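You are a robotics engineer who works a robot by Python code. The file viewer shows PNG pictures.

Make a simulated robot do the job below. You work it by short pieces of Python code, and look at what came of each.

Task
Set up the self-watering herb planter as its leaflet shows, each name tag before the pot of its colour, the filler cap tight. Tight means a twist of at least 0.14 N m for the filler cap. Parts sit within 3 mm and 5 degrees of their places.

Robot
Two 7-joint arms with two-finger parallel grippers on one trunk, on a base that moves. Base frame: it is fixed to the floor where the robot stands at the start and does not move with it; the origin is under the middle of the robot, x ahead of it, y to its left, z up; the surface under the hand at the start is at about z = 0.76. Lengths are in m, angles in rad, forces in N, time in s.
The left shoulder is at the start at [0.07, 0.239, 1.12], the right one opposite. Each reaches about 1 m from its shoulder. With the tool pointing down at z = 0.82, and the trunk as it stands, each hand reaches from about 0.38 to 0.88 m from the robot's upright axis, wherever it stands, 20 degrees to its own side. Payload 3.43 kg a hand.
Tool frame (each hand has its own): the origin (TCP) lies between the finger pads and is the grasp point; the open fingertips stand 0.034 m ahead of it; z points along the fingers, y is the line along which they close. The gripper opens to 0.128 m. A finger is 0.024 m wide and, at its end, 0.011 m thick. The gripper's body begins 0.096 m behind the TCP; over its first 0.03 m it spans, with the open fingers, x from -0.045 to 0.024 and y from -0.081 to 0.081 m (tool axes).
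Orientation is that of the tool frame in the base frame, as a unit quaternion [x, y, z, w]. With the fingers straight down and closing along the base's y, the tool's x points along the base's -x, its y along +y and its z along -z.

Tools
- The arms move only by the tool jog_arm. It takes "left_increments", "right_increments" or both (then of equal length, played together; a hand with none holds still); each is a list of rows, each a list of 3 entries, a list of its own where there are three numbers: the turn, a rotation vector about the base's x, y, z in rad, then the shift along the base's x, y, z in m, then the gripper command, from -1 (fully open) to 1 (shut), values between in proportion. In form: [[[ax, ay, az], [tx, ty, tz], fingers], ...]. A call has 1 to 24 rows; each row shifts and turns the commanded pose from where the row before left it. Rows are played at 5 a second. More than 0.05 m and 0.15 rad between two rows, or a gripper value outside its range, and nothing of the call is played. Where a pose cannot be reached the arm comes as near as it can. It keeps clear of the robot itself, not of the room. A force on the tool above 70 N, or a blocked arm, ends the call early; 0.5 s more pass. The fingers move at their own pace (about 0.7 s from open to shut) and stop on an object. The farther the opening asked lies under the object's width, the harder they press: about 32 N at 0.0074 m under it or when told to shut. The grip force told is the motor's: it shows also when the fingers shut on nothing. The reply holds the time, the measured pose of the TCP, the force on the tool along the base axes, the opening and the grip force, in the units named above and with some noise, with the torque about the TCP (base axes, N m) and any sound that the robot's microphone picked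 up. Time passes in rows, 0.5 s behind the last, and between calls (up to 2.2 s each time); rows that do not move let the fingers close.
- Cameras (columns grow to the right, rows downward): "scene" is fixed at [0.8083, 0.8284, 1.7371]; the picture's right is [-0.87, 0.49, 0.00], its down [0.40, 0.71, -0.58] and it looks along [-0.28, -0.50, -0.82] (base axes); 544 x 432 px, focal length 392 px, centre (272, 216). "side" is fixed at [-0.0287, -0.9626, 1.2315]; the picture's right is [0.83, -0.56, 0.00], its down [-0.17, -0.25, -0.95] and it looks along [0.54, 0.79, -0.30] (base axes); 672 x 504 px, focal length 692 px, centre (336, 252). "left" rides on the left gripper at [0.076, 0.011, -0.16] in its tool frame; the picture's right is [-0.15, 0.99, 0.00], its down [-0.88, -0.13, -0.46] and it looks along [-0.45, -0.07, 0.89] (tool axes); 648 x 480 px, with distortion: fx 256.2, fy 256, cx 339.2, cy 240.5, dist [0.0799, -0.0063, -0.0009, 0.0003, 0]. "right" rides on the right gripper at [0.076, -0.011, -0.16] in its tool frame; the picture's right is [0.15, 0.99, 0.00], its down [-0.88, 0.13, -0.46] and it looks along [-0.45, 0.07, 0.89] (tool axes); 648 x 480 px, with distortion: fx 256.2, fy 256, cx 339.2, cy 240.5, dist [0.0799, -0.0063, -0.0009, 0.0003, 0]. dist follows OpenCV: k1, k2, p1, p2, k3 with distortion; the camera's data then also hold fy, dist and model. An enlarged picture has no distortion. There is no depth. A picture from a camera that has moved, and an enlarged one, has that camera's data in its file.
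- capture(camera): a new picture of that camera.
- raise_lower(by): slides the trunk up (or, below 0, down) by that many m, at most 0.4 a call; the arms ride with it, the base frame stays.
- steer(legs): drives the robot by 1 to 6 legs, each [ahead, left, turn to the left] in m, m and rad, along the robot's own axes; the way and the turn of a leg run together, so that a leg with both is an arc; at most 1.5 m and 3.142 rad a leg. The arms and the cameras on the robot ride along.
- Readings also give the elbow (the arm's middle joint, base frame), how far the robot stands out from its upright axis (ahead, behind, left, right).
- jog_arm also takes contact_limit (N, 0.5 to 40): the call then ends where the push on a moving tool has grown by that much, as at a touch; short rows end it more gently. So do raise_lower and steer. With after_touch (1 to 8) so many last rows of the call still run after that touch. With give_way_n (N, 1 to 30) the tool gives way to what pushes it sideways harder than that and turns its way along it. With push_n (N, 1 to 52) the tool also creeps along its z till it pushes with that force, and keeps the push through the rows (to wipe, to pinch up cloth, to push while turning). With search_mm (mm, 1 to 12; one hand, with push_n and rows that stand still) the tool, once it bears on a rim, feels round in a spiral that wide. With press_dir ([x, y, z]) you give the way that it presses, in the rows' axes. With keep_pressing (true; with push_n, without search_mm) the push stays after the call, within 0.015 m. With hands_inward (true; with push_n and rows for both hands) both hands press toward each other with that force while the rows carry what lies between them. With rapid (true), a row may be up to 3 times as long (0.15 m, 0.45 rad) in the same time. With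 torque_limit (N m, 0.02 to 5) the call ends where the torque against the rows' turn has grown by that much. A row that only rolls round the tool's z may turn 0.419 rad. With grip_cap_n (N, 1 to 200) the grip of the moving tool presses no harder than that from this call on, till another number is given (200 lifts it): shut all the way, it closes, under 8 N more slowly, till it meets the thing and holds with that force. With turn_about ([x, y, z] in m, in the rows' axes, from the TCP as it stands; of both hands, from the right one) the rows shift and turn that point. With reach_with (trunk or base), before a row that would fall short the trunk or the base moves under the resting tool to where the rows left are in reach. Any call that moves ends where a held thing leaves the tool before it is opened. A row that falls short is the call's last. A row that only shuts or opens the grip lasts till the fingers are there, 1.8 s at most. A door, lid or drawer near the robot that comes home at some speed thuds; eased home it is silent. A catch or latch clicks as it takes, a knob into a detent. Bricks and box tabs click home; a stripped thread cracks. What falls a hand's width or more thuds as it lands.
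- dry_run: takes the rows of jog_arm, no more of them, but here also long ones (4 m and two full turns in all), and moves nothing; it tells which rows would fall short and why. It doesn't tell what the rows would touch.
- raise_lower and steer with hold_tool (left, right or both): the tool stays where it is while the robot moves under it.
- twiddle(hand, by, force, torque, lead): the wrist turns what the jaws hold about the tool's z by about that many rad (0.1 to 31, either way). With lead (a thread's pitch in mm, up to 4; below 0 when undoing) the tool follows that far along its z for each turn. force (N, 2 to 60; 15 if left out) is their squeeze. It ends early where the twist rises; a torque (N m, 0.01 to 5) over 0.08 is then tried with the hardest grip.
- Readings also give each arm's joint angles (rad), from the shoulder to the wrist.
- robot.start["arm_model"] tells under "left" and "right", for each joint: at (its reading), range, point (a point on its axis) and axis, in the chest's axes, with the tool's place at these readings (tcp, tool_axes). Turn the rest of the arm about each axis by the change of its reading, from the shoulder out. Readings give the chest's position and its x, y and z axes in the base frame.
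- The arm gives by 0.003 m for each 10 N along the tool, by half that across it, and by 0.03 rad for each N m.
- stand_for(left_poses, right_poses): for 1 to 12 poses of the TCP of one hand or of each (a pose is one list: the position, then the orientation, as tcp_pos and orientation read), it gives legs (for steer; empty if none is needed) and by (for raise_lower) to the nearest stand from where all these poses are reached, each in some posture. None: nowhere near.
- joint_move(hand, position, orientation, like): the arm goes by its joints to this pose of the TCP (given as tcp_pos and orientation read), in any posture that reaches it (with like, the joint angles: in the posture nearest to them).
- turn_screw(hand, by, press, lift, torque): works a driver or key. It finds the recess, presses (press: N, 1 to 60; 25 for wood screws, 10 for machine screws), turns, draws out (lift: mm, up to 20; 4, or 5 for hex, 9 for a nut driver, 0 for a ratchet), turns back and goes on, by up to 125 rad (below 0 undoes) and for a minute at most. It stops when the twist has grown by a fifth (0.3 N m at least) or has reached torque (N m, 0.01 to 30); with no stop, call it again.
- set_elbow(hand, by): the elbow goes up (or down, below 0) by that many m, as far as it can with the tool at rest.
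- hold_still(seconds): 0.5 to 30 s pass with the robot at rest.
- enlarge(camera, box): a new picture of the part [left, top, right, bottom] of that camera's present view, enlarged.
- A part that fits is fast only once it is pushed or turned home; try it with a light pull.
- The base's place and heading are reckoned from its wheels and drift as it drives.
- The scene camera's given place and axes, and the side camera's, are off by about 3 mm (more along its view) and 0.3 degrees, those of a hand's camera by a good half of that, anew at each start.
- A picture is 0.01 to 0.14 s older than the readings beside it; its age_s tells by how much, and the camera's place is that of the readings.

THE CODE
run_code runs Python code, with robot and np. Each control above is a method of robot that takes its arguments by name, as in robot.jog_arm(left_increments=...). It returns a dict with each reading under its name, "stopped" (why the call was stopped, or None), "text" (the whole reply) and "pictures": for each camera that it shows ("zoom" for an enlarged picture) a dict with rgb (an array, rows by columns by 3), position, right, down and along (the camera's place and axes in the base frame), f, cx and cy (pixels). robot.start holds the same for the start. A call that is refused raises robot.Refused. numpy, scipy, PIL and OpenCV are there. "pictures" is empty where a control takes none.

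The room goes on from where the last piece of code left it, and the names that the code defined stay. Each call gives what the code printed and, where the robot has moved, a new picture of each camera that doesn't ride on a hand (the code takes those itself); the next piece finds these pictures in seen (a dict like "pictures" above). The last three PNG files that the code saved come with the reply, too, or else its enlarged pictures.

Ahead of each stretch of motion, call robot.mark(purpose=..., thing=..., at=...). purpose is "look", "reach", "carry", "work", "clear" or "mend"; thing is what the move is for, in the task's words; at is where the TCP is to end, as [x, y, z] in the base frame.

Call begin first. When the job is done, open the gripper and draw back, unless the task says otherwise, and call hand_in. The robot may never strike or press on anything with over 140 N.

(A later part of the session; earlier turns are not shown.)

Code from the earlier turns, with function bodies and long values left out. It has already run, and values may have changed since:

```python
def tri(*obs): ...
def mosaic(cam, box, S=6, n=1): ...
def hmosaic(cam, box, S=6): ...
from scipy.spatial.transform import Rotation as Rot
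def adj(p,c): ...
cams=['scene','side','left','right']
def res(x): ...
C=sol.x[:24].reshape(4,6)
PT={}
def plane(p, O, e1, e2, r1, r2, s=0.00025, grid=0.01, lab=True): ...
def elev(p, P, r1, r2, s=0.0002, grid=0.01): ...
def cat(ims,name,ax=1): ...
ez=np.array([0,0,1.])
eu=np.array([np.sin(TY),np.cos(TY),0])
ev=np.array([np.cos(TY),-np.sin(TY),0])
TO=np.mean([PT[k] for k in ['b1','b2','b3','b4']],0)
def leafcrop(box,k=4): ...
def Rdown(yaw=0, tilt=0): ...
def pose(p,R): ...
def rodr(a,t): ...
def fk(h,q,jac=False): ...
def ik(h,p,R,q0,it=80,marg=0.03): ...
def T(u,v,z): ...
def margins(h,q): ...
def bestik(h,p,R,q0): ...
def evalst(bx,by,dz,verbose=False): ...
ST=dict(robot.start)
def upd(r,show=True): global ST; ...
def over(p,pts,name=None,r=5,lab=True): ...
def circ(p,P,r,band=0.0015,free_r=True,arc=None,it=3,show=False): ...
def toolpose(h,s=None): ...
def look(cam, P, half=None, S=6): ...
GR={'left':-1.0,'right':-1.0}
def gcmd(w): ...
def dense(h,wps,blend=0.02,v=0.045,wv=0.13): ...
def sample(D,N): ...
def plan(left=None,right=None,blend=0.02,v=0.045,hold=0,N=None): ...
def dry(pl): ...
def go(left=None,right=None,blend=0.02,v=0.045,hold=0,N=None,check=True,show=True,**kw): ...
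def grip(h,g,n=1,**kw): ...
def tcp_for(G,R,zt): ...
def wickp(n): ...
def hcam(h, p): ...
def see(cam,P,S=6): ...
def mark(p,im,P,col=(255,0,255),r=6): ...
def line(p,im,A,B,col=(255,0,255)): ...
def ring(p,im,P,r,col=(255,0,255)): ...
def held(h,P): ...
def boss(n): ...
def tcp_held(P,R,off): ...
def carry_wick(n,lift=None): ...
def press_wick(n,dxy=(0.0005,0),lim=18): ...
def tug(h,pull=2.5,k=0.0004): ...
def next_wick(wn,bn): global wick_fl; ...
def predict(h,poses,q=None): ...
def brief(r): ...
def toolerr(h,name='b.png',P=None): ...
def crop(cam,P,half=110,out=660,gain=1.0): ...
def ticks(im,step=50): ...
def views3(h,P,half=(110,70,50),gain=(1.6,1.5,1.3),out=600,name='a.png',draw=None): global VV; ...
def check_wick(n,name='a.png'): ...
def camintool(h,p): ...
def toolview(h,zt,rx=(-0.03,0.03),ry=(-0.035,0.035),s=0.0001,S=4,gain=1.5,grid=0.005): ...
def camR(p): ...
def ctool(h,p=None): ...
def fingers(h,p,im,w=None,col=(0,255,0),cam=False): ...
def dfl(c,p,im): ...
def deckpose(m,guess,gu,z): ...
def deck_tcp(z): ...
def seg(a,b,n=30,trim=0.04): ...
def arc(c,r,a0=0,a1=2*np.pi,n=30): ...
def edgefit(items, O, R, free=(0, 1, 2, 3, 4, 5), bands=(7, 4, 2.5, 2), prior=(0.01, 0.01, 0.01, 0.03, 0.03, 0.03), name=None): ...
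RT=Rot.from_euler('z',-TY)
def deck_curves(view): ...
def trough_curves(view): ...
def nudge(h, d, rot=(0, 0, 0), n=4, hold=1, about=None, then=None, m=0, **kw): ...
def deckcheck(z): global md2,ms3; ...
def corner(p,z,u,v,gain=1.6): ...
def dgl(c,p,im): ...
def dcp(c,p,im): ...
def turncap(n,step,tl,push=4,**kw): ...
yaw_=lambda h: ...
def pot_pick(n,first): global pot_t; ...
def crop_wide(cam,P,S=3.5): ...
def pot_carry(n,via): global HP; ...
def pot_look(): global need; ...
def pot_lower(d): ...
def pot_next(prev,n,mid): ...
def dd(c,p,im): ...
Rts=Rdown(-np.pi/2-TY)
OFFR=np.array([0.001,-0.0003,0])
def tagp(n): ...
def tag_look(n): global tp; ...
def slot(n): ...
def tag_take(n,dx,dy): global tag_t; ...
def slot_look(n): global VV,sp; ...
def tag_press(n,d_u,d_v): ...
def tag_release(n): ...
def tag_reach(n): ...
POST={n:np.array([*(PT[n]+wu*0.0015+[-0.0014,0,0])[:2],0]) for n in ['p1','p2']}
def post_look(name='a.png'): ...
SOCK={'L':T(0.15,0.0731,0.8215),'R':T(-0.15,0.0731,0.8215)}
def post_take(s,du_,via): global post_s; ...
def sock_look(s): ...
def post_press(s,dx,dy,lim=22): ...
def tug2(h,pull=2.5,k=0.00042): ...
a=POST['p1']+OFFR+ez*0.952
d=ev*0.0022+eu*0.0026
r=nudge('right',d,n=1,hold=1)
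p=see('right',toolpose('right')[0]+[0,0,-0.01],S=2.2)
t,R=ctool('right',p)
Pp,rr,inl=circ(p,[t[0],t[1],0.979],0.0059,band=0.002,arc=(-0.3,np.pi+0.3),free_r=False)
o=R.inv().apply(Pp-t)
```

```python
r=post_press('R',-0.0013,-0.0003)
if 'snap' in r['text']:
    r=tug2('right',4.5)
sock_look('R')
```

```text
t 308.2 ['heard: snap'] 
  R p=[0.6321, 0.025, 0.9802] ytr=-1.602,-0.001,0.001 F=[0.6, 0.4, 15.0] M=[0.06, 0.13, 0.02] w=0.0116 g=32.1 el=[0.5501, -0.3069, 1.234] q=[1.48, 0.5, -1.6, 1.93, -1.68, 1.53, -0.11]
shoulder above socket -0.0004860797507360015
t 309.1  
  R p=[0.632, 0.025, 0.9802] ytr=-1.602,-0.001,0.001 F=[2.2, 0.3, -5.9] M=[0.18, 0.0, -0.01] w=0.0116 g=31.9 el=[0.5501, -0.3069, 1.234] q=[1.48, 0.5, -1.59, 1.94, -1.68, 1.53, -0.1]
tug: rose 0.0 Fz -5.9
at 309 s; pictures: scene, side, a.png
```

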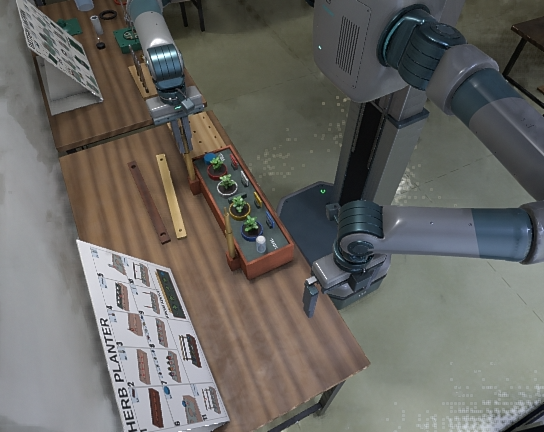

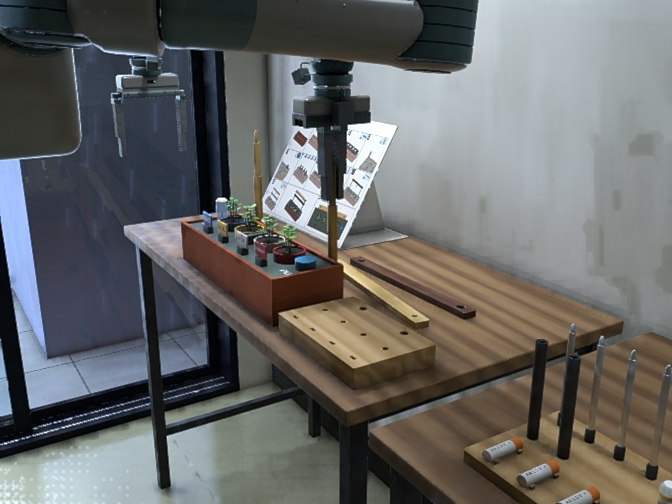

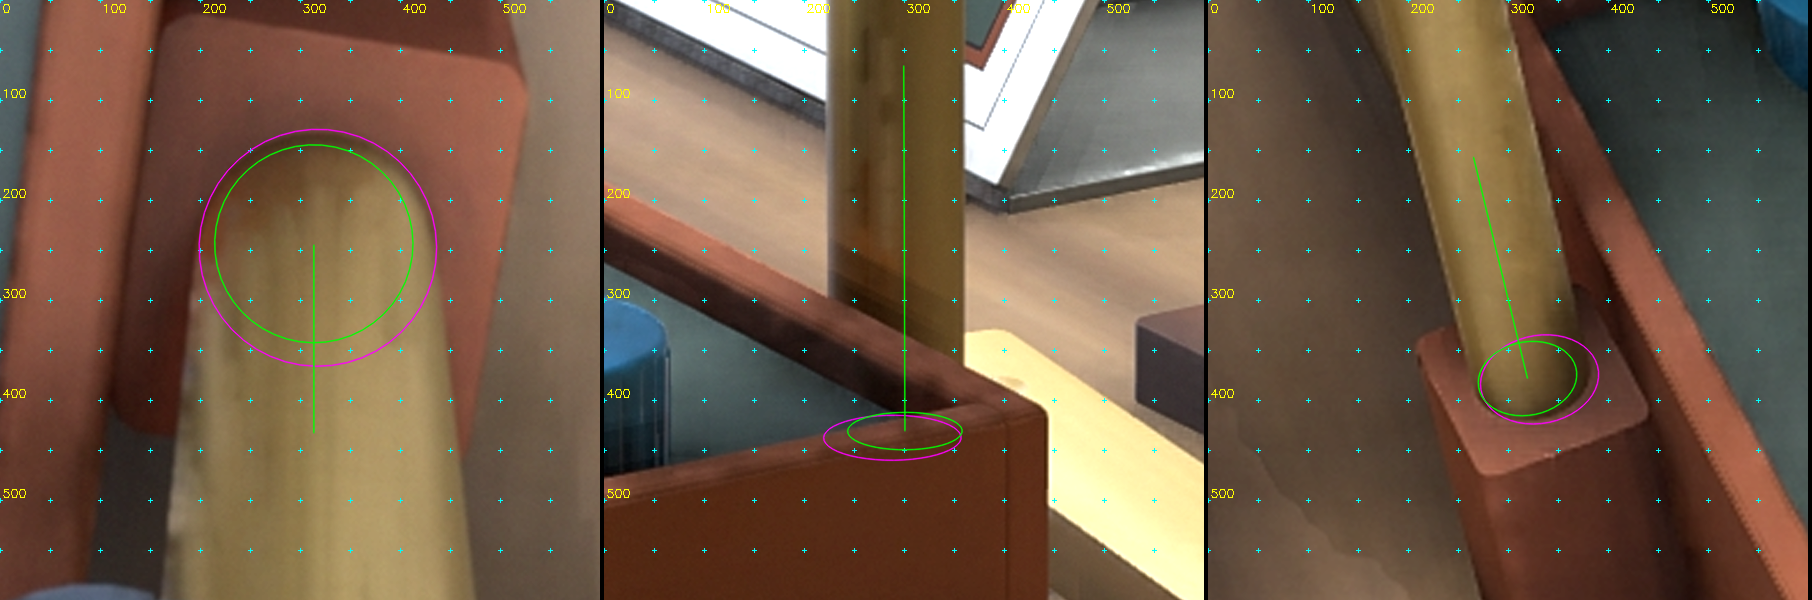

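```python
t,R=toolpose('right')
robot.mark(purpose='clear',thing='post',at=(t-eu*0.06).tolist())
r=grip('right',gcmd(0.05))
BC=(PT['brL']+PT['brR'])/2; bd=PT['brL']-PT['brR']; BY=np.arctan2(bd[0],bd[1]); Rb=Rdown(-np.pi/2-BY); print(BC,BY)
a=np.array([*(BC+OFFR)[:2],0.7975]); t,R=toolpose('right')
robot.mark(purpose='reach',thing='dark rail',at=a.tolist())
predict('right',[(a+ez*0.1,Rb),(a,Rb)])
r=go(right=[(t-eu*0.06,Rts,None,0.03),([0.755,-0.04,0.945],Rb),(a+ez*0.08,Rb),(a+ez*0.025,Rb,None,0.025)],blend=0.015,hold=2)
def rail_look(zt,name='a.png'):
    m=hcam('right',hmosaic('right',[270,0,410,330],S=4)); t,R=ctool('right',m); print('ctool',t,'reading',ST['right_tcp_pos'])
    e1=R.apply([0,1,0]); e1[2]=0; e1/=np.linalg.norm(e1); e2=np.cross(ez,e1)
    im=np.clip(plane(m,[t[0],t[1],zt],e2,-e1,(-0.1,0.185),(-0.03,0.03),s=0.00016,grid=0.005,lab=True)*1.6,0,255).astype(np.uint8)
    p2=crop('side',t+R.apply([0,0,0.04]),130,500,1.6); cat([im,fingers('right',p2,ticks(p2['rgb']))],name,0); return m
m=rail_look(0.773)
```

```text
t 310.6  
  R p=[0.632, 0.0249, 0.9803] ytr=-1.602,-0.000,0.000 F=[0.6, -0.6, 0.4] M=[0.02, 0.01, -0.02] w=0.0496 g=0.0 el=[0.5501, -0.3069, 1.234] q=[1.48, 0.5, -1.59, 1.93, -1.68, 1.53, -0.11]
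[ 0.7779 -0.0115  0.7726] 0.021302399862242
[ 0.779 -0.012  0.898] q [ 1.38  0.4  -1.62  1.34 -1.71  1.41 -0.6 ] err 0.0 elbow [ 0.56   -0.2628  1.1925]
[ 0.779 -0.012  0.798] q [ 1.25  0.35 -1.67  1.19 -1.78  1.28 -0.66] err 0.0002 elbow [ 0.5526 -0.2406  1.1379]
t 313.4  
  R p=[0.7791, -0.0121, 0.8232] ytr=-1.599,0.001,0.007 F=[-0.4, 1.0, 0.3] M=[-0.01, -0.02, 0.01] w=0.0496 g=0.1 el=[0.5564, -0.2552, 1.1486] q=[1.28, 0.37, -1.64, 1.26, -1.79, 1.32, -0.61]
ctool [ 0.7799 -0.0119  0.8229] reading [0.7791, -0.0121, 0.8232]
at 313 s; pictures: scene, side, a.png
```

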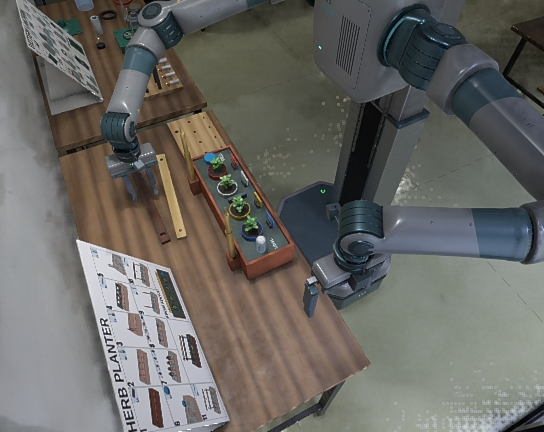

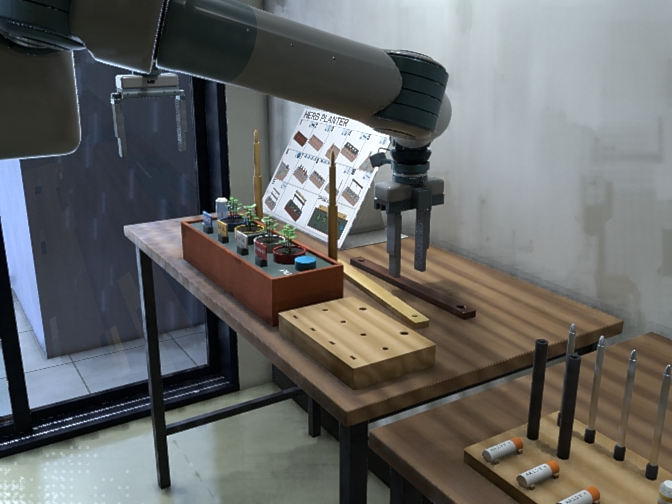

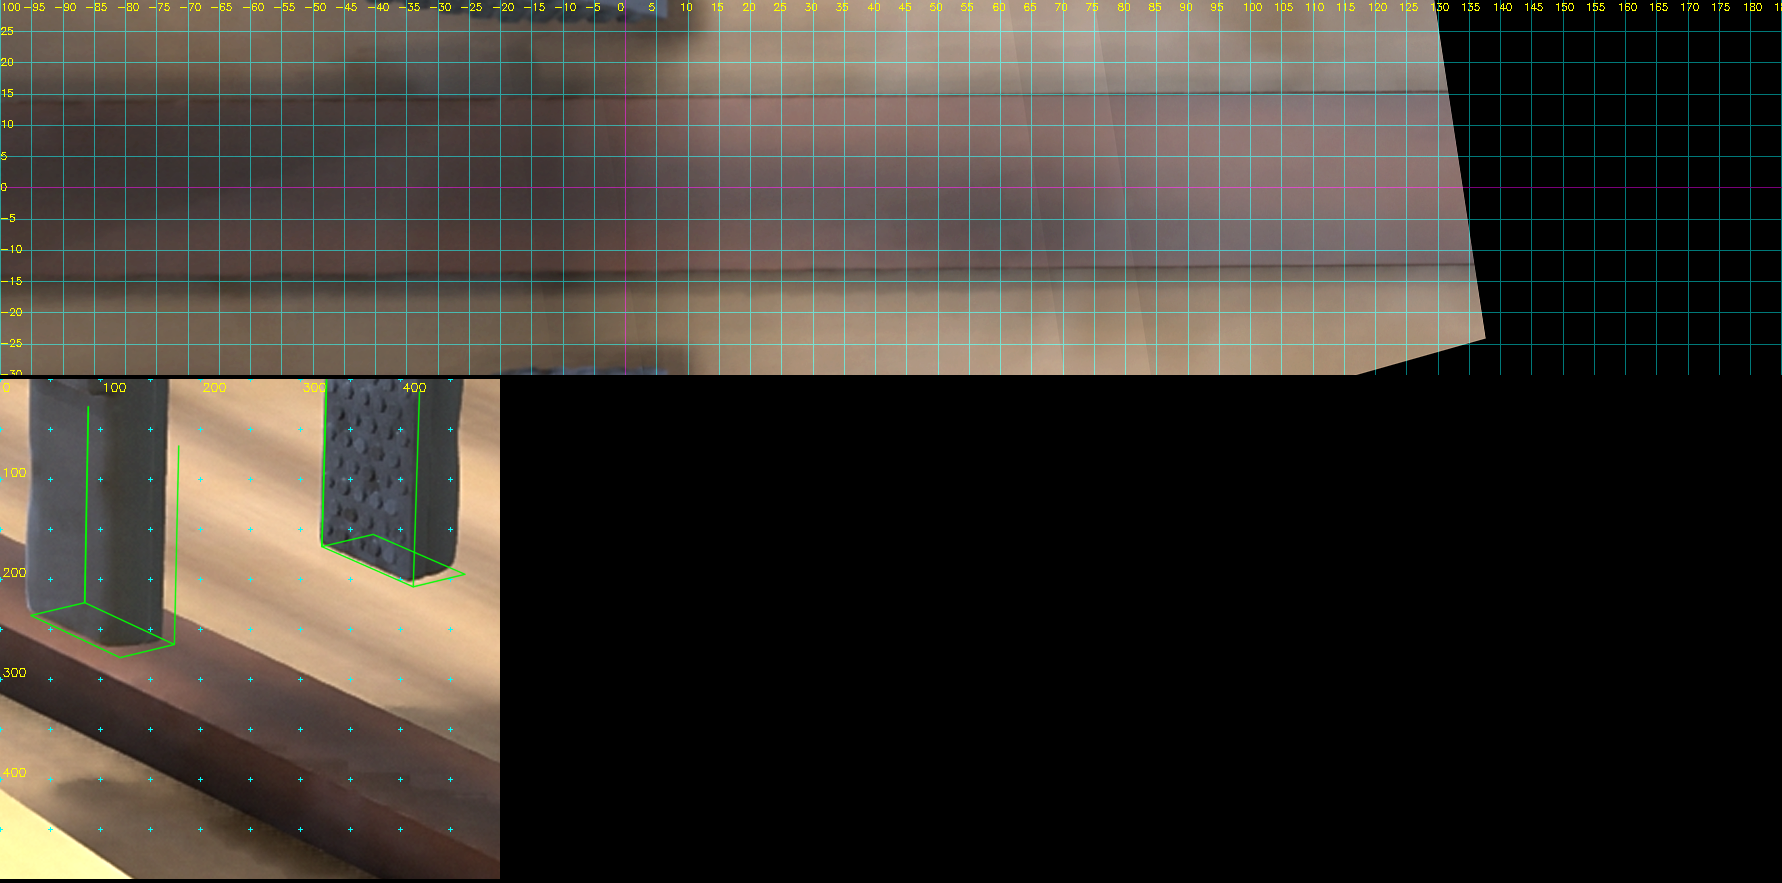

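```python
from PIL import Image
a=robot.capture(camera='scene')['pictures']['scene']; b=robot.capture(camera='side')['pictures']['side']
Image.fromarray(a['rgb']).resize((1088,864),Image.LANCZOS).save('a.png'); Image.fromarray(b['rgb']).resize((1344,1008),Image.LANCZOS).save('b.png')
print(PT.keys()); print(C)
```

```text
dict_keys(['b1', 'b2', 'b3', 'b4', 'sR', 'sL', 'w1', 'w2', 'w3', 'w4', 'p2', 'p1', 'yR', 'yL', 'brR', 'brL', 'cap', 'tFR', 'tBR', 'tBL', 'tFL', 'glass', 'ftip', 'fill', 'level', 'dFR', 'dFL', 'dBR'])
[[ 0.0005  0.0007  0.0003  0.0014  0.0048  0.0029]
 [-0.0003  0.0008  0.0001 -0.0006  0.0025  0.0008]
 [ 0.0002 -0.0004  0.0006 -0.0008 -0.0017 -0.0027]
 [-0.0007  0.0006 -0.0008  0.0002 -0.0003  0.0017]]
at 313 s; pictures: a.png, b.png
```

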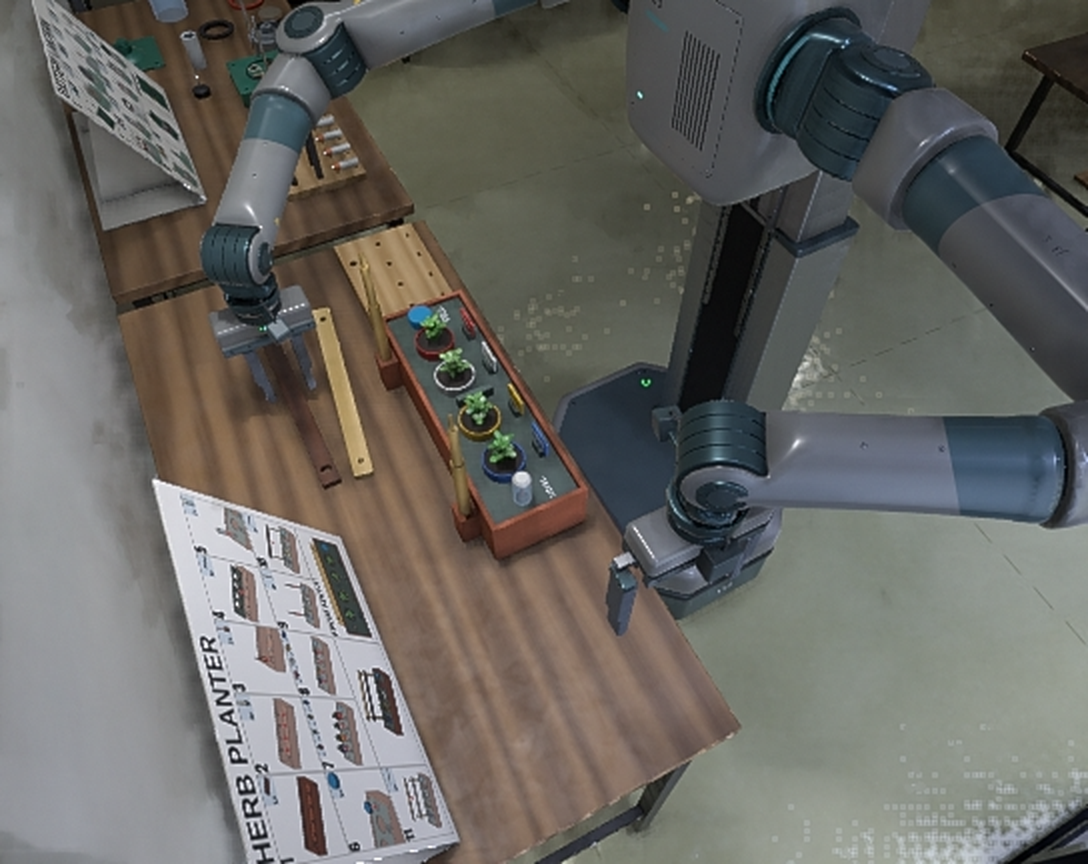

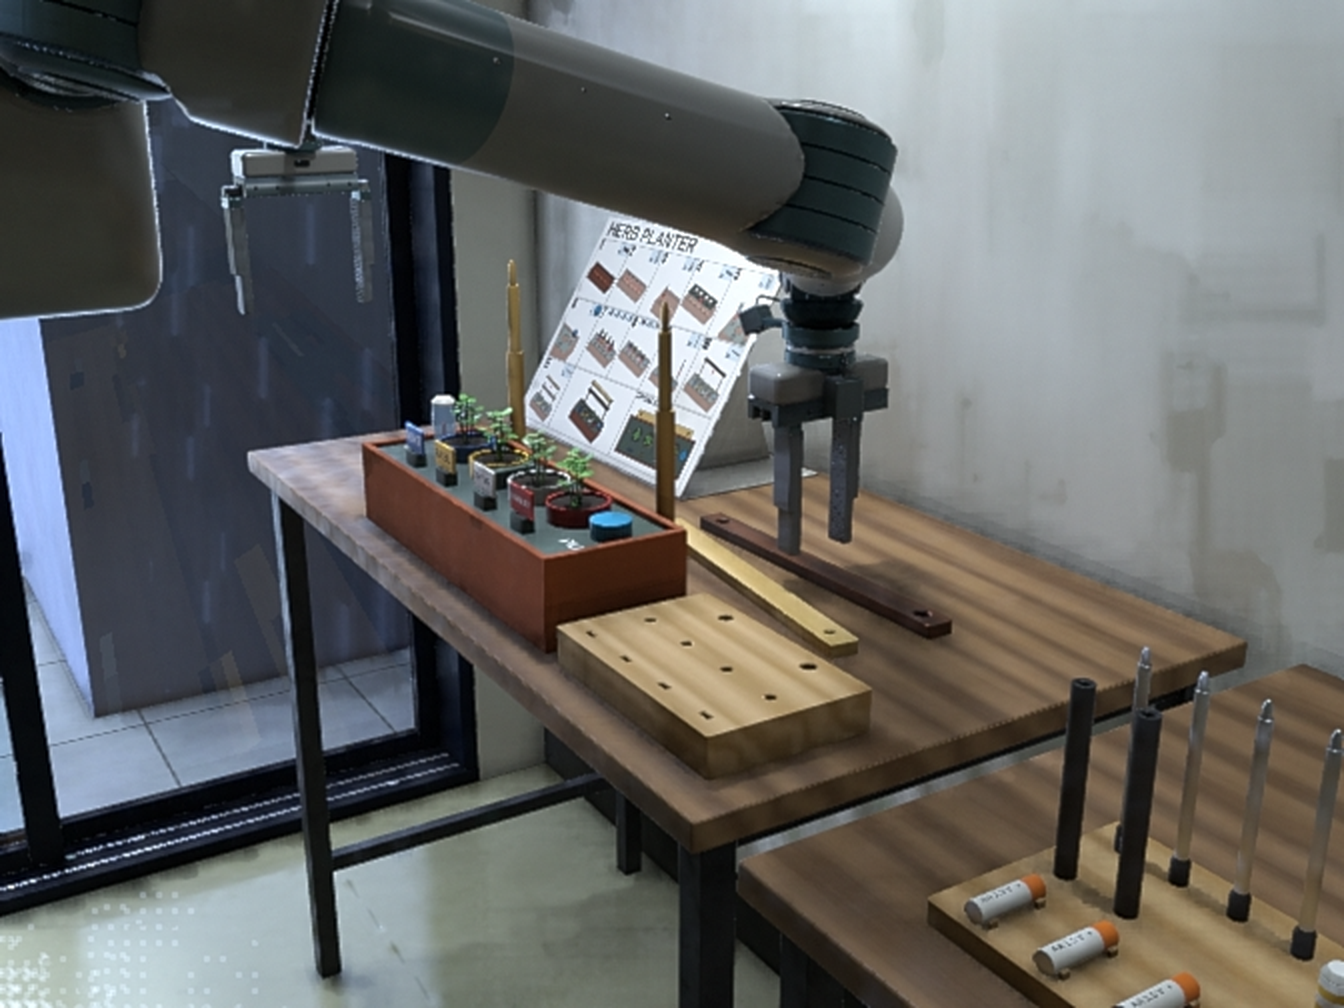

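```python
PR=T(-0.15,0.0731,1.02-TO[2]) if len(TO)==3 else None
print(TO,eu,ev,PR)
PL=T(0.15,0.0731,1.02-TO[2])
ims=[]
VP={}
for nm,P in (('R',PR),('L',PL)):
    for c,hf in (('side',130),('scene',90)):
        p=crop(c,P,hf,480,1.4); VP[nm,c]=p
        im=ticks(p['rgb']); line(p,im,[P[0],P[1],0.95],[P[0],P[1],1.033])
        ims.append(im)
cat(ims,'a.png')
m=adj(mosaic('side',[255,105,400,255]),C[1]); Image.fromarray(m['rgb']).save('b.png')
print(cams)
```

```text
[0.5652 0.1766 0.    ] [0.0357 0.9994 0.    ] [ 0.9994 -0.0357  0.    ] [0.6329 0.0241 1.02  ]
['scene', 'side', 'left', 'right']
at 313 s; pictures: a.png, b.png
```

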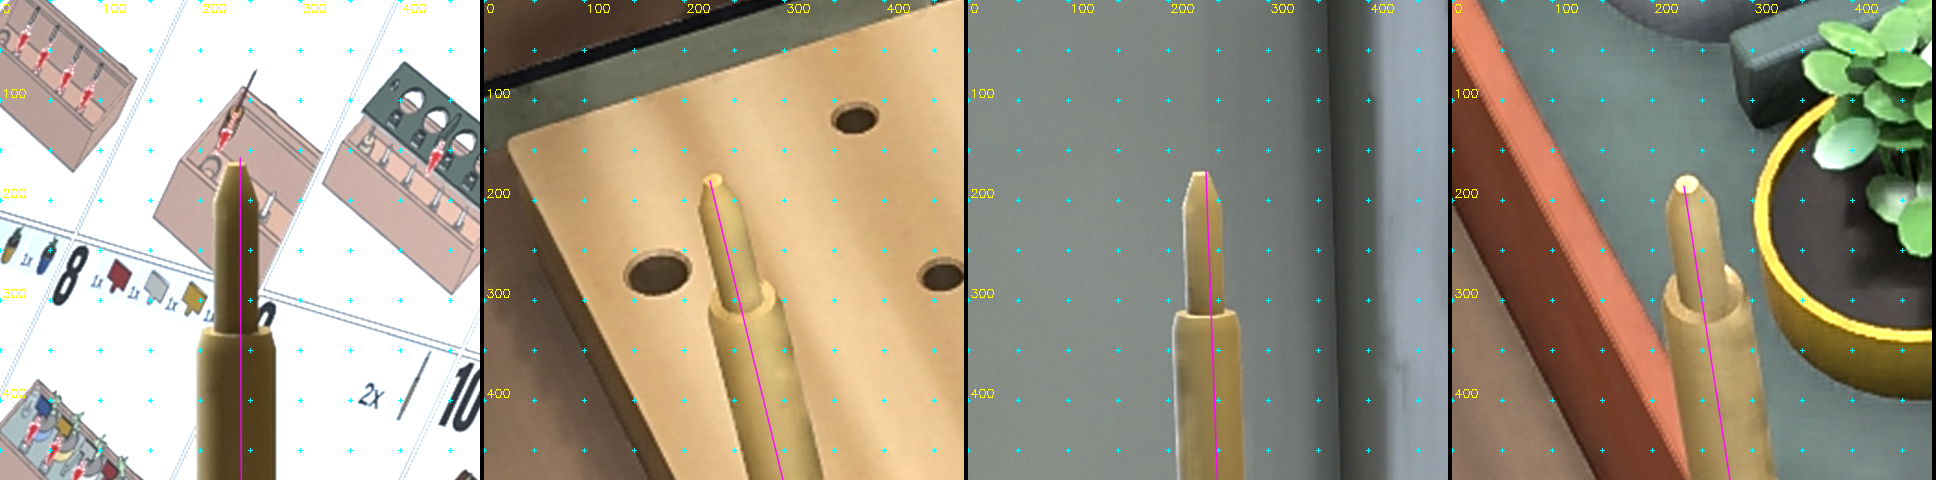

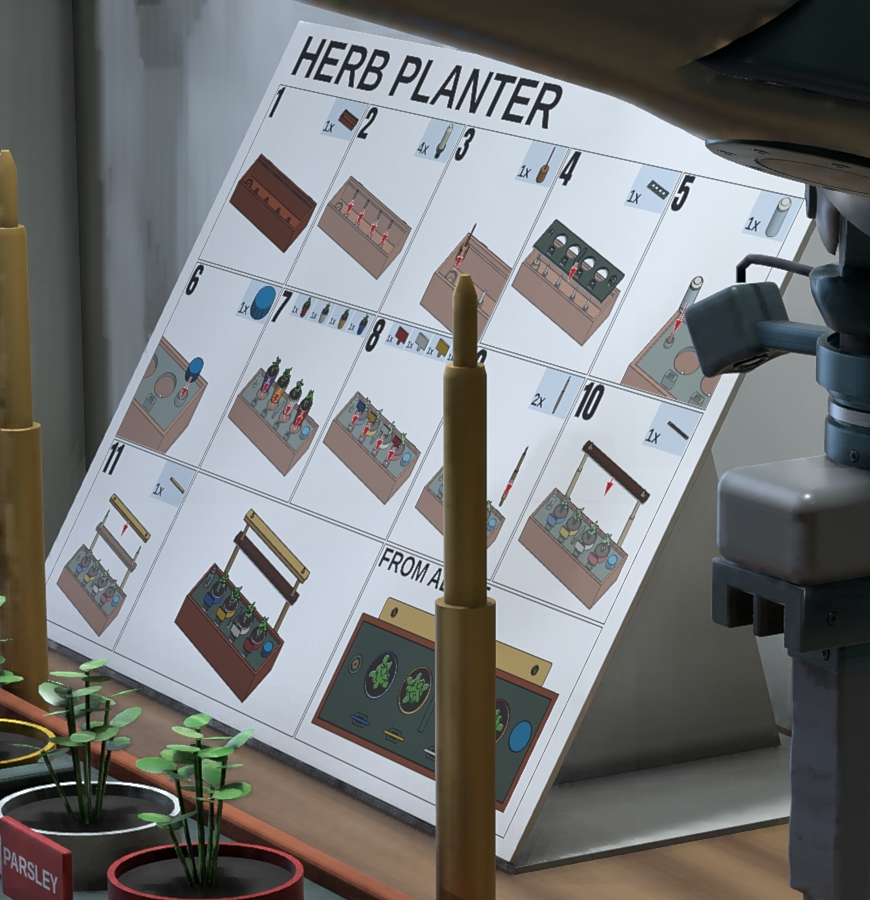

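```python
TIP={}
TIP['R'],e=tri((VP['R','side'],(235.5,164)),(VP['R','scene'],(228.5,179))); print(TIP['R'],e)
TIP['L'],e=tri((VP['L','side'],(232,173.5)),(VP['L','scene'],(234.5,183))); print(TIP['L'],e)
d=TIP['L']-TIP['R']; print(np.linalg.norm(d),np.arctan2(d[0],d[1]),(TIP['L']+TIP['R'])/2)
robot.mark(purpose='reach',thing='dark rail',at=[0.7787,-0.012,0.7975])
r=nudge('right',[-0.0005,0,-0.0257],rot=(0,0,0.005),n=6,hold=0,contact_limit=5)
print(r['stopped'])
if not r['stopped']:
    r=grip('right',1.0)
    m=rail_look(0.773) if False else None
    p=hcam('right',robot.capture(camera='right')['pictures']['right'])
    t,R=toolpose('right')
    views3('right',t+R.apply([0,0,0.03]),half=(200,130,90),name='a.png')
```

```text
[0.6319 0.0235 1.0322] [0.0003, 0.0003]
[0.6426 0.3237 1.0326] [0.0003, 0.0003]
0.30039566038608534 0.03564631001987899 [0.6373 0.1736 1.0324]
t 315.0  
  R p=[0.7784, -0.0114, 0.7982] ytr=-1.591,-0.000,0.003 F=[0.6, 0.4, -0.2] M=[-0.03, 0.06, -0.02] w=0.0496 g=0.1 el=[0.5498, -0.248, 1.1365] q=[1.25, 0.36, -1.65, 1.22, -1.8, 1.29, -0.64]
None
t 315.7  
  R p=[0.7782, -0.0119, 0.798] ytr=-1.591,-0.001,0.001 F=[1.1, -0.7, 0.0] M=[-0.04, -0.01, -0.01] w=0.027 g=32.3 el=[0.5498, -0.248, 1.1365] q=[1.25, 0.36, -1.65, 1.22, -1.8, 1.29, -0.64]
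at 316 s; pictures: scene, side, a.png
```

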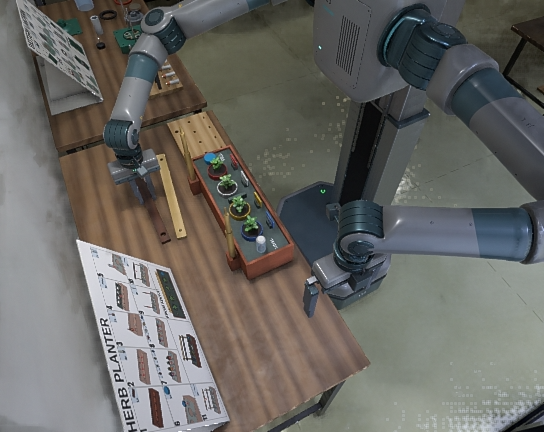

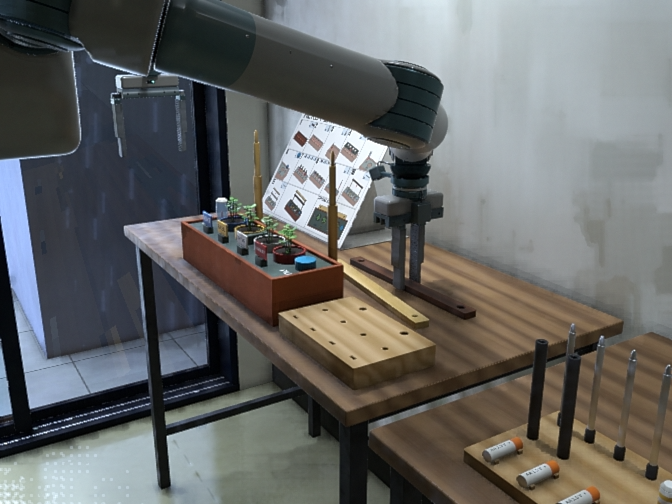

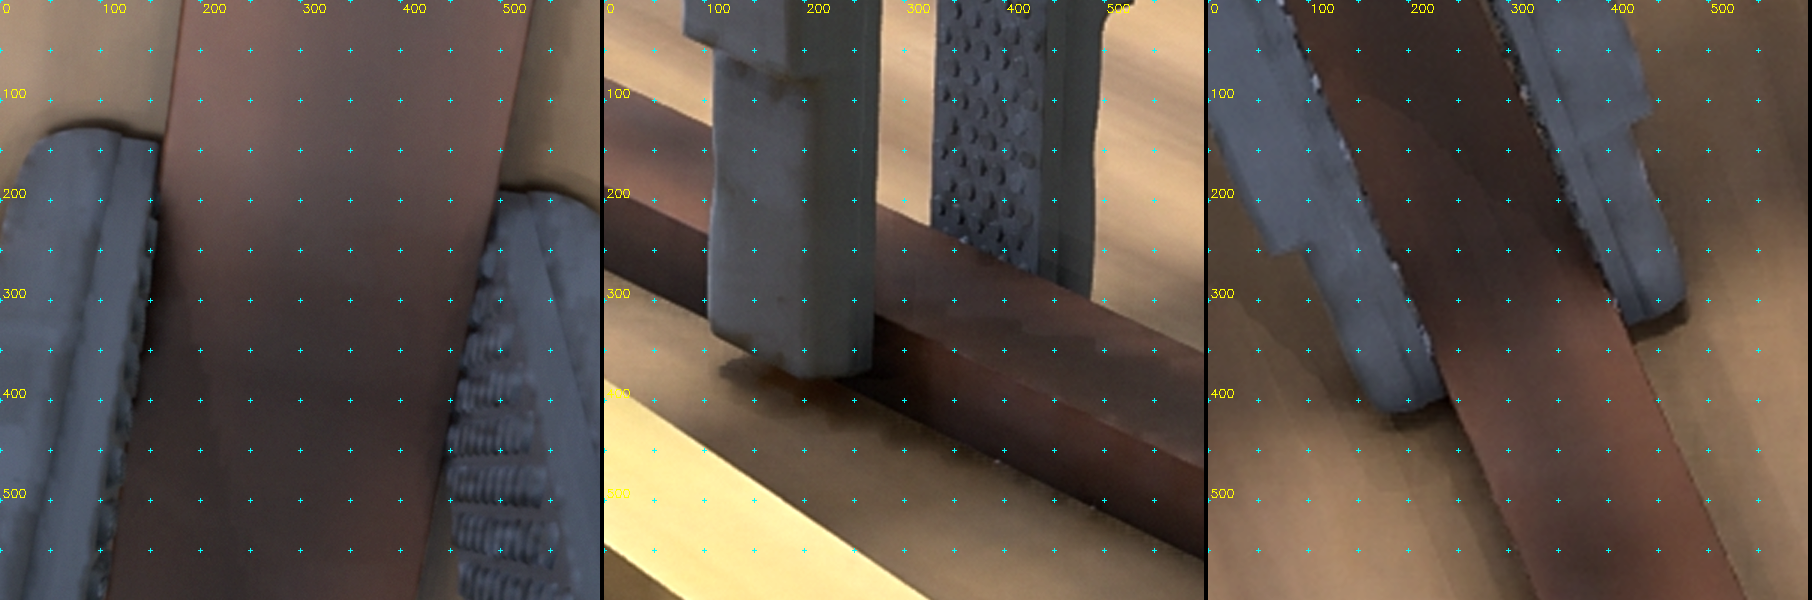

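```python
t0,R0=toolpose('right')
ua=np.array([np.sin(0.0213),np.cos(0.0213),0]); 
ims=[]; HP={}
for nm,s in (('R',-1),('L',1)):
    P=np.array([0.7779,-0.0115,0.773])+s*0.15*ua
    for c,hf in (('side',110),('scene',70)):
        p=crop(c,P,hf,480,1.8); HP[nm,c]=p
        im=ticks(p['rgb']); ring(p,im,P,0.008)
        ims.append(im)
cat(ims,'a.png')
MID=(TIP['L']+TIP['R'])/2
goal=np.array([MID[0],MID[1],1.076])+OFFR
way=[([0.7782,-0.0119,0.83],R0),([0.77,0.0,0.95],R0),([0.755,0.05,1.07],Rts),([0.69,0.165,1.10],Rts),(goal+[0,0,0.015],Rts),(goal,Rts),(goal-[0,0,0.103],Rts)]
predict('right',way)
```

```text
[ 0.778 -0.012  0.83 ] q [ 1.28  0.37 -1.63  1.26 -1.78  1.33 -0.64] err 0.0 elbow [ 0.5541 -0.2509  1.1518]
[0.77 0.   0.95] q [ 1.44  0.41 -1.58  1.41 -1.68  1.49 -0.54] err 0.0001 elbow [ 0.5627 -0.2663  1.2157]
[0.755 0.05  1.07 ] q [ 1.59  0.34 -1.5   1.44 -1.56  1.64 -0.43] err 0.0002 elbow [ 0.5756 -0.2358  1.2808]
[0.69  0.165 1.1  ] q [ 1.63  0.15 -1.48  1.5  -1.51  1.67 -0.17] err 0.0002 elbow [ 0.5881 -0.1556  1.3001]
[0.638 0.173 1.091] q [ 1.62  0.16 -1.48  1.67 -1.51  1.66 -0.02] err 0.0001 elbow [ 0.5881 -0.1597  1.2952]
[0.638 0.173 1.076] q [ 1.6   0.16 -1.5   1.67 -1.53  1.64 -0.02] err 0.0 elbow [ 0.5885 -0.1602  1.2861]
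[0.638 0.173 0.973] q [ 1.47  0.16 -1.6   1.67 -1.68  1.54 -0.02] err 0.0001 elbow [ 0.5863 -0.1606  1.2244]
at 316 s; pictures: a.png
```

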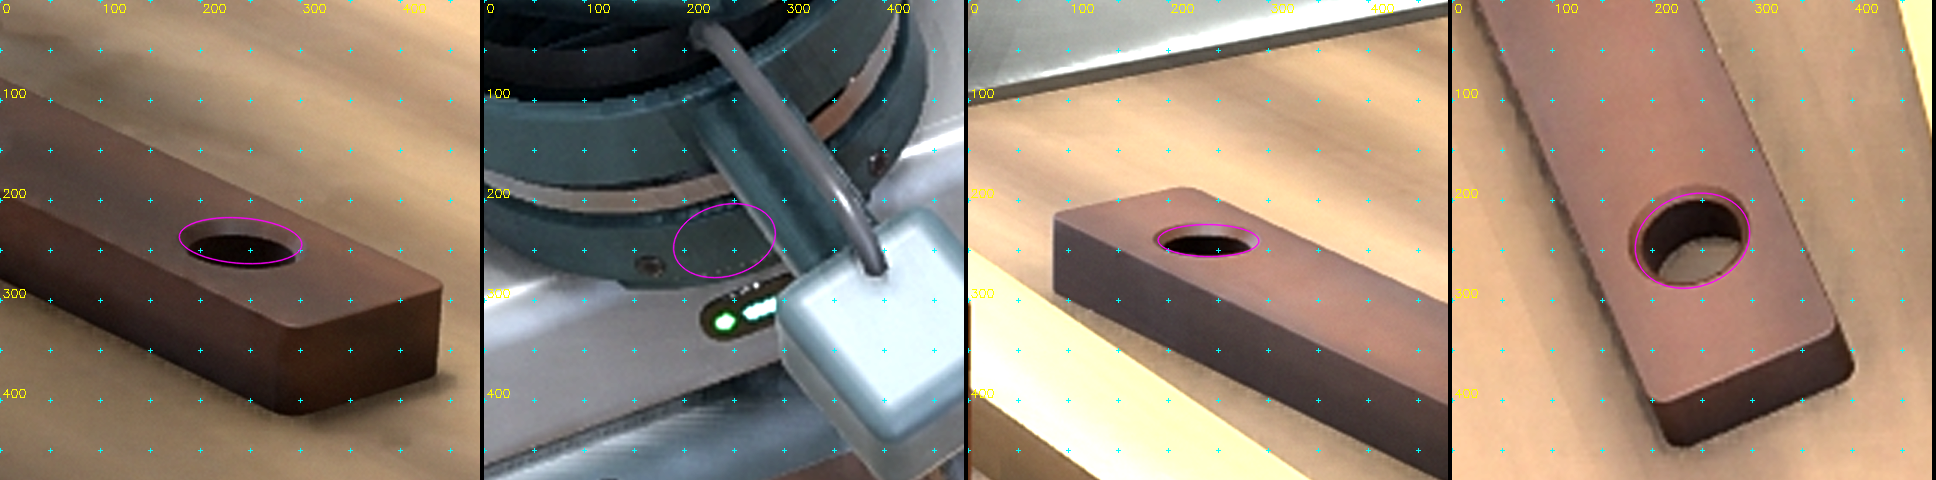

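```python
HL0,e=tri((HP['L','side'],(237.5,241)),(HP['L','scene'],(236.5,235.5))); print(HL0,e)
# rail centre (top face) relative to TCP reading
RC0=HL0-0.15*ua; print('rail centre - TCP',RC0-t0)
robot.mark(purpose='carry',thing='dark rail',at=[float(MID[0]),float(MID[1]),0.973])
goal=np.array([MID[0],MID[1],1.0775])+OFFR
r=go(right=[(t0+[0,0,0.02],R0,1.0,0.012),([0.77,0.0,0.95],R0,1.0,0.04),([0.745,0.06,1.075],Rts,1.0,0.04),([0.68,0.16,1.105],Rts,1.0,0.035),(goal+[0,0,0.018],Rts,1.0,0.025),(goal,Rts,1.0,0.008)],blend=0.04,hold=1)
def rail_views(z,name='a.png',hs=(130,90),gain=1.8,dz=0.0,rr=0.008):
    global HP
    ims=[]; HP={}
    for nm in 'RL':
        P=np.r_[TIP[nm][:2],z]
        for c,hf in zip(('side','scene'),hs):
            p=crop(c,P+[0,0,dz],hf,480,gain); HP[nm,c]=p
            im=ticks(p['rgb']); ring(p,im,P,rr); line(p,im,P,TIP[nm],(0,255,0))
            ims.append(im)
    cat(ims,name)
rail_views(ST['right_tcp_pos'][2]-0.025,dz=-0.008)
```

```text
[0.7808 0.138  0.7732] [0.0005, 0.0005]
rail centre - TCP [-0.0006 -0.0001 -0.0248]
t 319.7  
  R p=[0.6385, 0.1733, 1.0785] ytr=-1.608,0.004,0.004 F=[0.4, 0.3, -0.7] M=[-0.01, -0.03, -0.04] w=0.027 g=31.8 el=[0.5875, -0.1619, 1.2927] q=[1.62, 0.16, -1.51, 1.69, -1.52, 1.64, 0.0]
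at 320 s; pictures: scene, side, a.png
```

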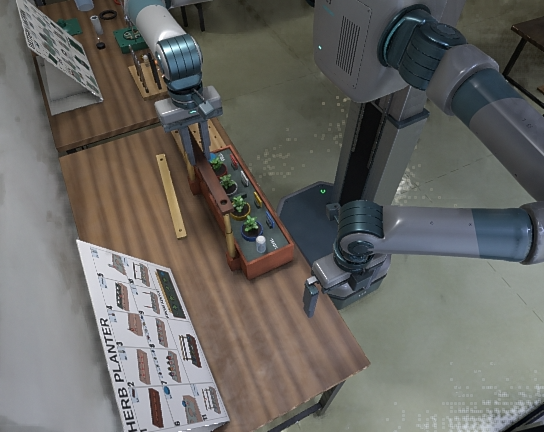

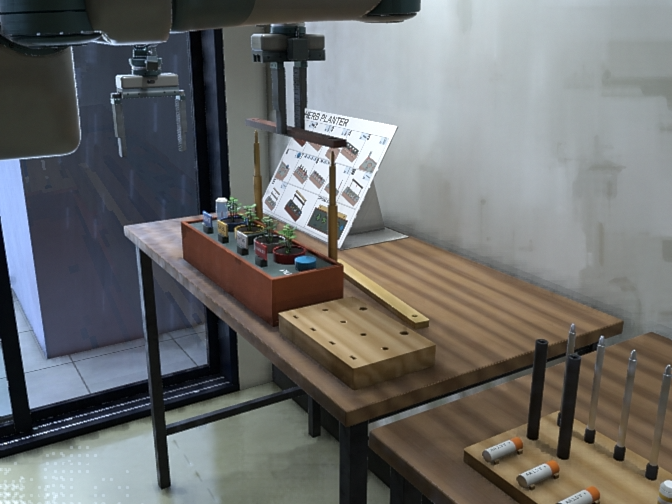

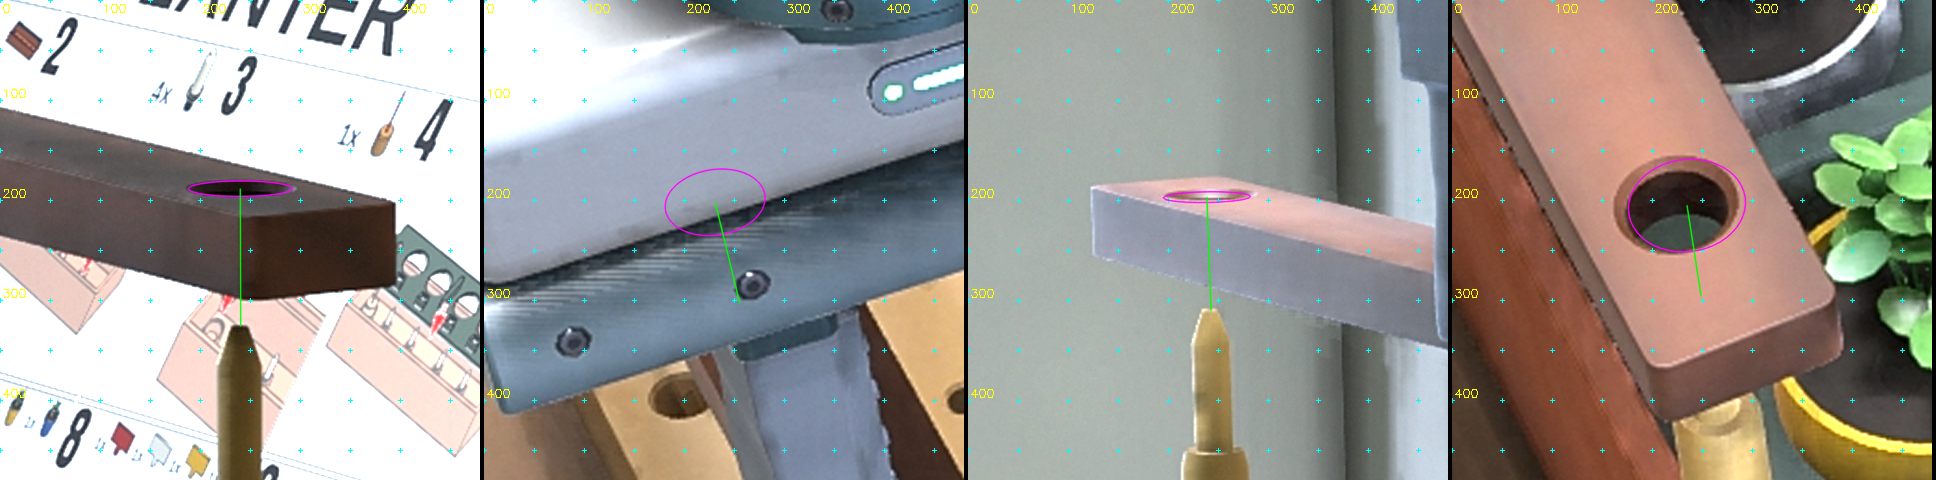

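```python
def rail_fit(Ctop,rh=0.0082,L=0.17,Wd=0.014,H=0.012,name='b.png',RR=None):
    # object frame x=v,y=u ; origin centre of top face
    sR=crop('side',Ctop-0.14*eu+[0,0,-0.006],150,600,1.8); sL=crop('side',Ctop+0.14*eu+[0,0,-0.006],150,600,1.8); cL=crop('scene',Ctop+0.125*eu+[0,0,-0.004],130,600,1.8)
    it=[(sR,[seg((-Wd,-L+0.004,-H),(-Wd,-0.10,-H)),seg((Wd,-L+0.004,0),(Wd,-0.10,0)),seg((-Wd+0.003,-L,-H),(Wd-0.003,-L,-H),12),seg((Wd-0.0007,-L+0.0012,-0.001),(Wd-0.0007,-L+0.0012,-H+0.001),12)]),
        (sL,[seg((-Wd,L-0.004,-H),(-Wd,0.09,-H)),seg((Wd,L-0.004,0),(Wd,0.09,0)),seg((-Wd+0.0007,L-0.0012,-0.001),(-Wd+0.0007,L-0.0012,-H+0.001),12)]),
        (cL,[arc((0,0.15,0),rh,n=40),seg((-Wd,L-0.004,0),(-Wd,0.09,0)),seg((Wd,L-0.004,-H),(Wd,0.09,-H)),seg((-Wd+0.003,L,0),(Wd-0.003,L,0),12)])]
    RR=RT if RR is None else RR
    x,e=edgefit(it,Ctop,RR,bands=(12,7,4,3),name=name)
    Rr=Rot.from_rotvec(x[3:])*RR
    out={nm:Ctop+x[:3]+Rr.apply([0,s*0.15,0]) for nm,s in(('R',-1),('L',1))}
    print('x',np.round(x,4),'res',round(e,2))
    for nm in 'RL': print(nm,'hole top',out[nm],'minus tip',np.round((out[nm]-TIP[nm])*1000,2))
    return x,out
print(RT.as_rotvec())
x,out=rail_fit(np.r_[MID[:2],1.0535])
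print(circ(HP['L','scene'],out['L'],0.0082,band=0.0008))
print(circ(HP['L','scene'],out['L']-[0,0,0.0012],0.0068,band=0.0006))
```

```text
[ 0.      0.     -0.0357]
x [ 0.0017 -0.0011 -0.0006  0.0036 -0.0171  0.004 ] res 0.3
R hole top [0.6343 0.0226 1.0523] minus tip [ 2.33 -0.91 20.07]
L hole top [0.6438 0.3224 1.0535] minus tip [ 1.12 -1.27 20.92]
(array([0.6439, 0.3228, 1.0535]), np.float64(0.00847217999387731), 0.95)
(array([0.6441, 0.3232, 1.0523]), np.float64(0.006958985298082908), 0.9)
at 320 s; pictures: b.png
```

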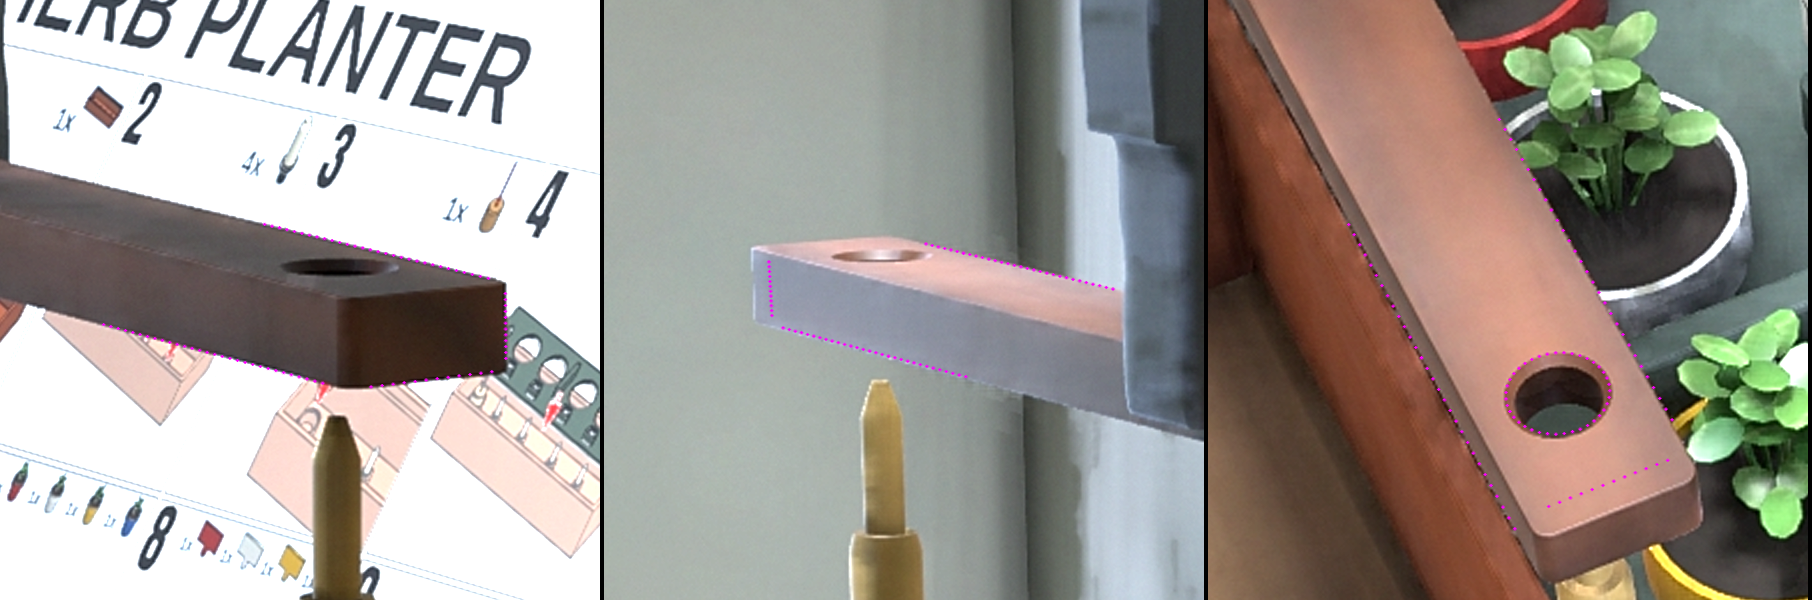

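```python
for L in (0.174,0.175,0.176,0.177):
    print('L',L); x,out=rail_fit(np.r_[MID[:2],1.0535]+[0.001,-0.0005,0],rh=0.0085,L=L,name='b.png' if L==0.176 else None)
HL,e=tri((HP['L','side'],(241,195.5)),(HP['L','scene'],(224.5,205))); print(HL,e,(HL-TIP['L'])*1000)
ims=[]
for nm in 'RL':
    p=crop('side',np.r_[TIP[nm][:2],1.048],70,700,2.2 if nm=='R' else 1.5); HP[nm,'s2']=p; im=ticks(p['rgb']); line(p,im,np.r_[TIP[nm][:2],1.045],TIP[nm],(0,255,0)); line(p,im,np.r_[TIP[nm][:2],1.06],np.r_[TIP[nm][:2],1.056],(0,255,0)); ims.append(im)
cat(ims,'a.png')
```

```text
L 0.174
x [-0.0003 -0.0002 -0.0003  0.0013 -0.0151 -0.004 ] res 0.26
R hole top [0.632  0.023  1.0529] minus tip [ 0.09 -0.45 20.74]
L hole top [0.6439 0.3228 1.0535] minus tip [ 1.28 -0.89 20.9 ]
L 0.175
x [-0.0006 -0.0001 -0.0002  0.0006 -0.0152 -0.006 ] res 0.27
R hole top [0.6315 0.0231 1.0531] minus tip [-0.49 -0.38 20.91]
L hole top [0.644  0.3228 1.0535] minus tip [ 1.31 -0.85 20.88]
L 0.176
x [-0.0009 -0.0001 -0.0001  0.     -0.0148 -0.008 ] res 0.33
R hole top [0.6309 0.0231 1.0533] minus tip [-1.08 -0.4  21.09]
L hole top [0.644  0.3228 1.0535] minus tip [ 1.32 -0.89 20.88]
L 0.177
x [-0.0005 -0.0002 -0.0002  0.0007 -0.0149 -0.0055] res 0.26
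R hole top [0.6316 0.023  1.0531] minus tip [-0.35 -0.46 20.9 ]
L hole top [0.6439 0.3228 1.0535] minus tip [ 1.28 -0.92 20.89]
[0.6435 0.3235 1.0538] [0.0004, 0.0004] [ 0.8894 -0.2006 21.1826]
at 320 s; pictures: b.png, a.png
```

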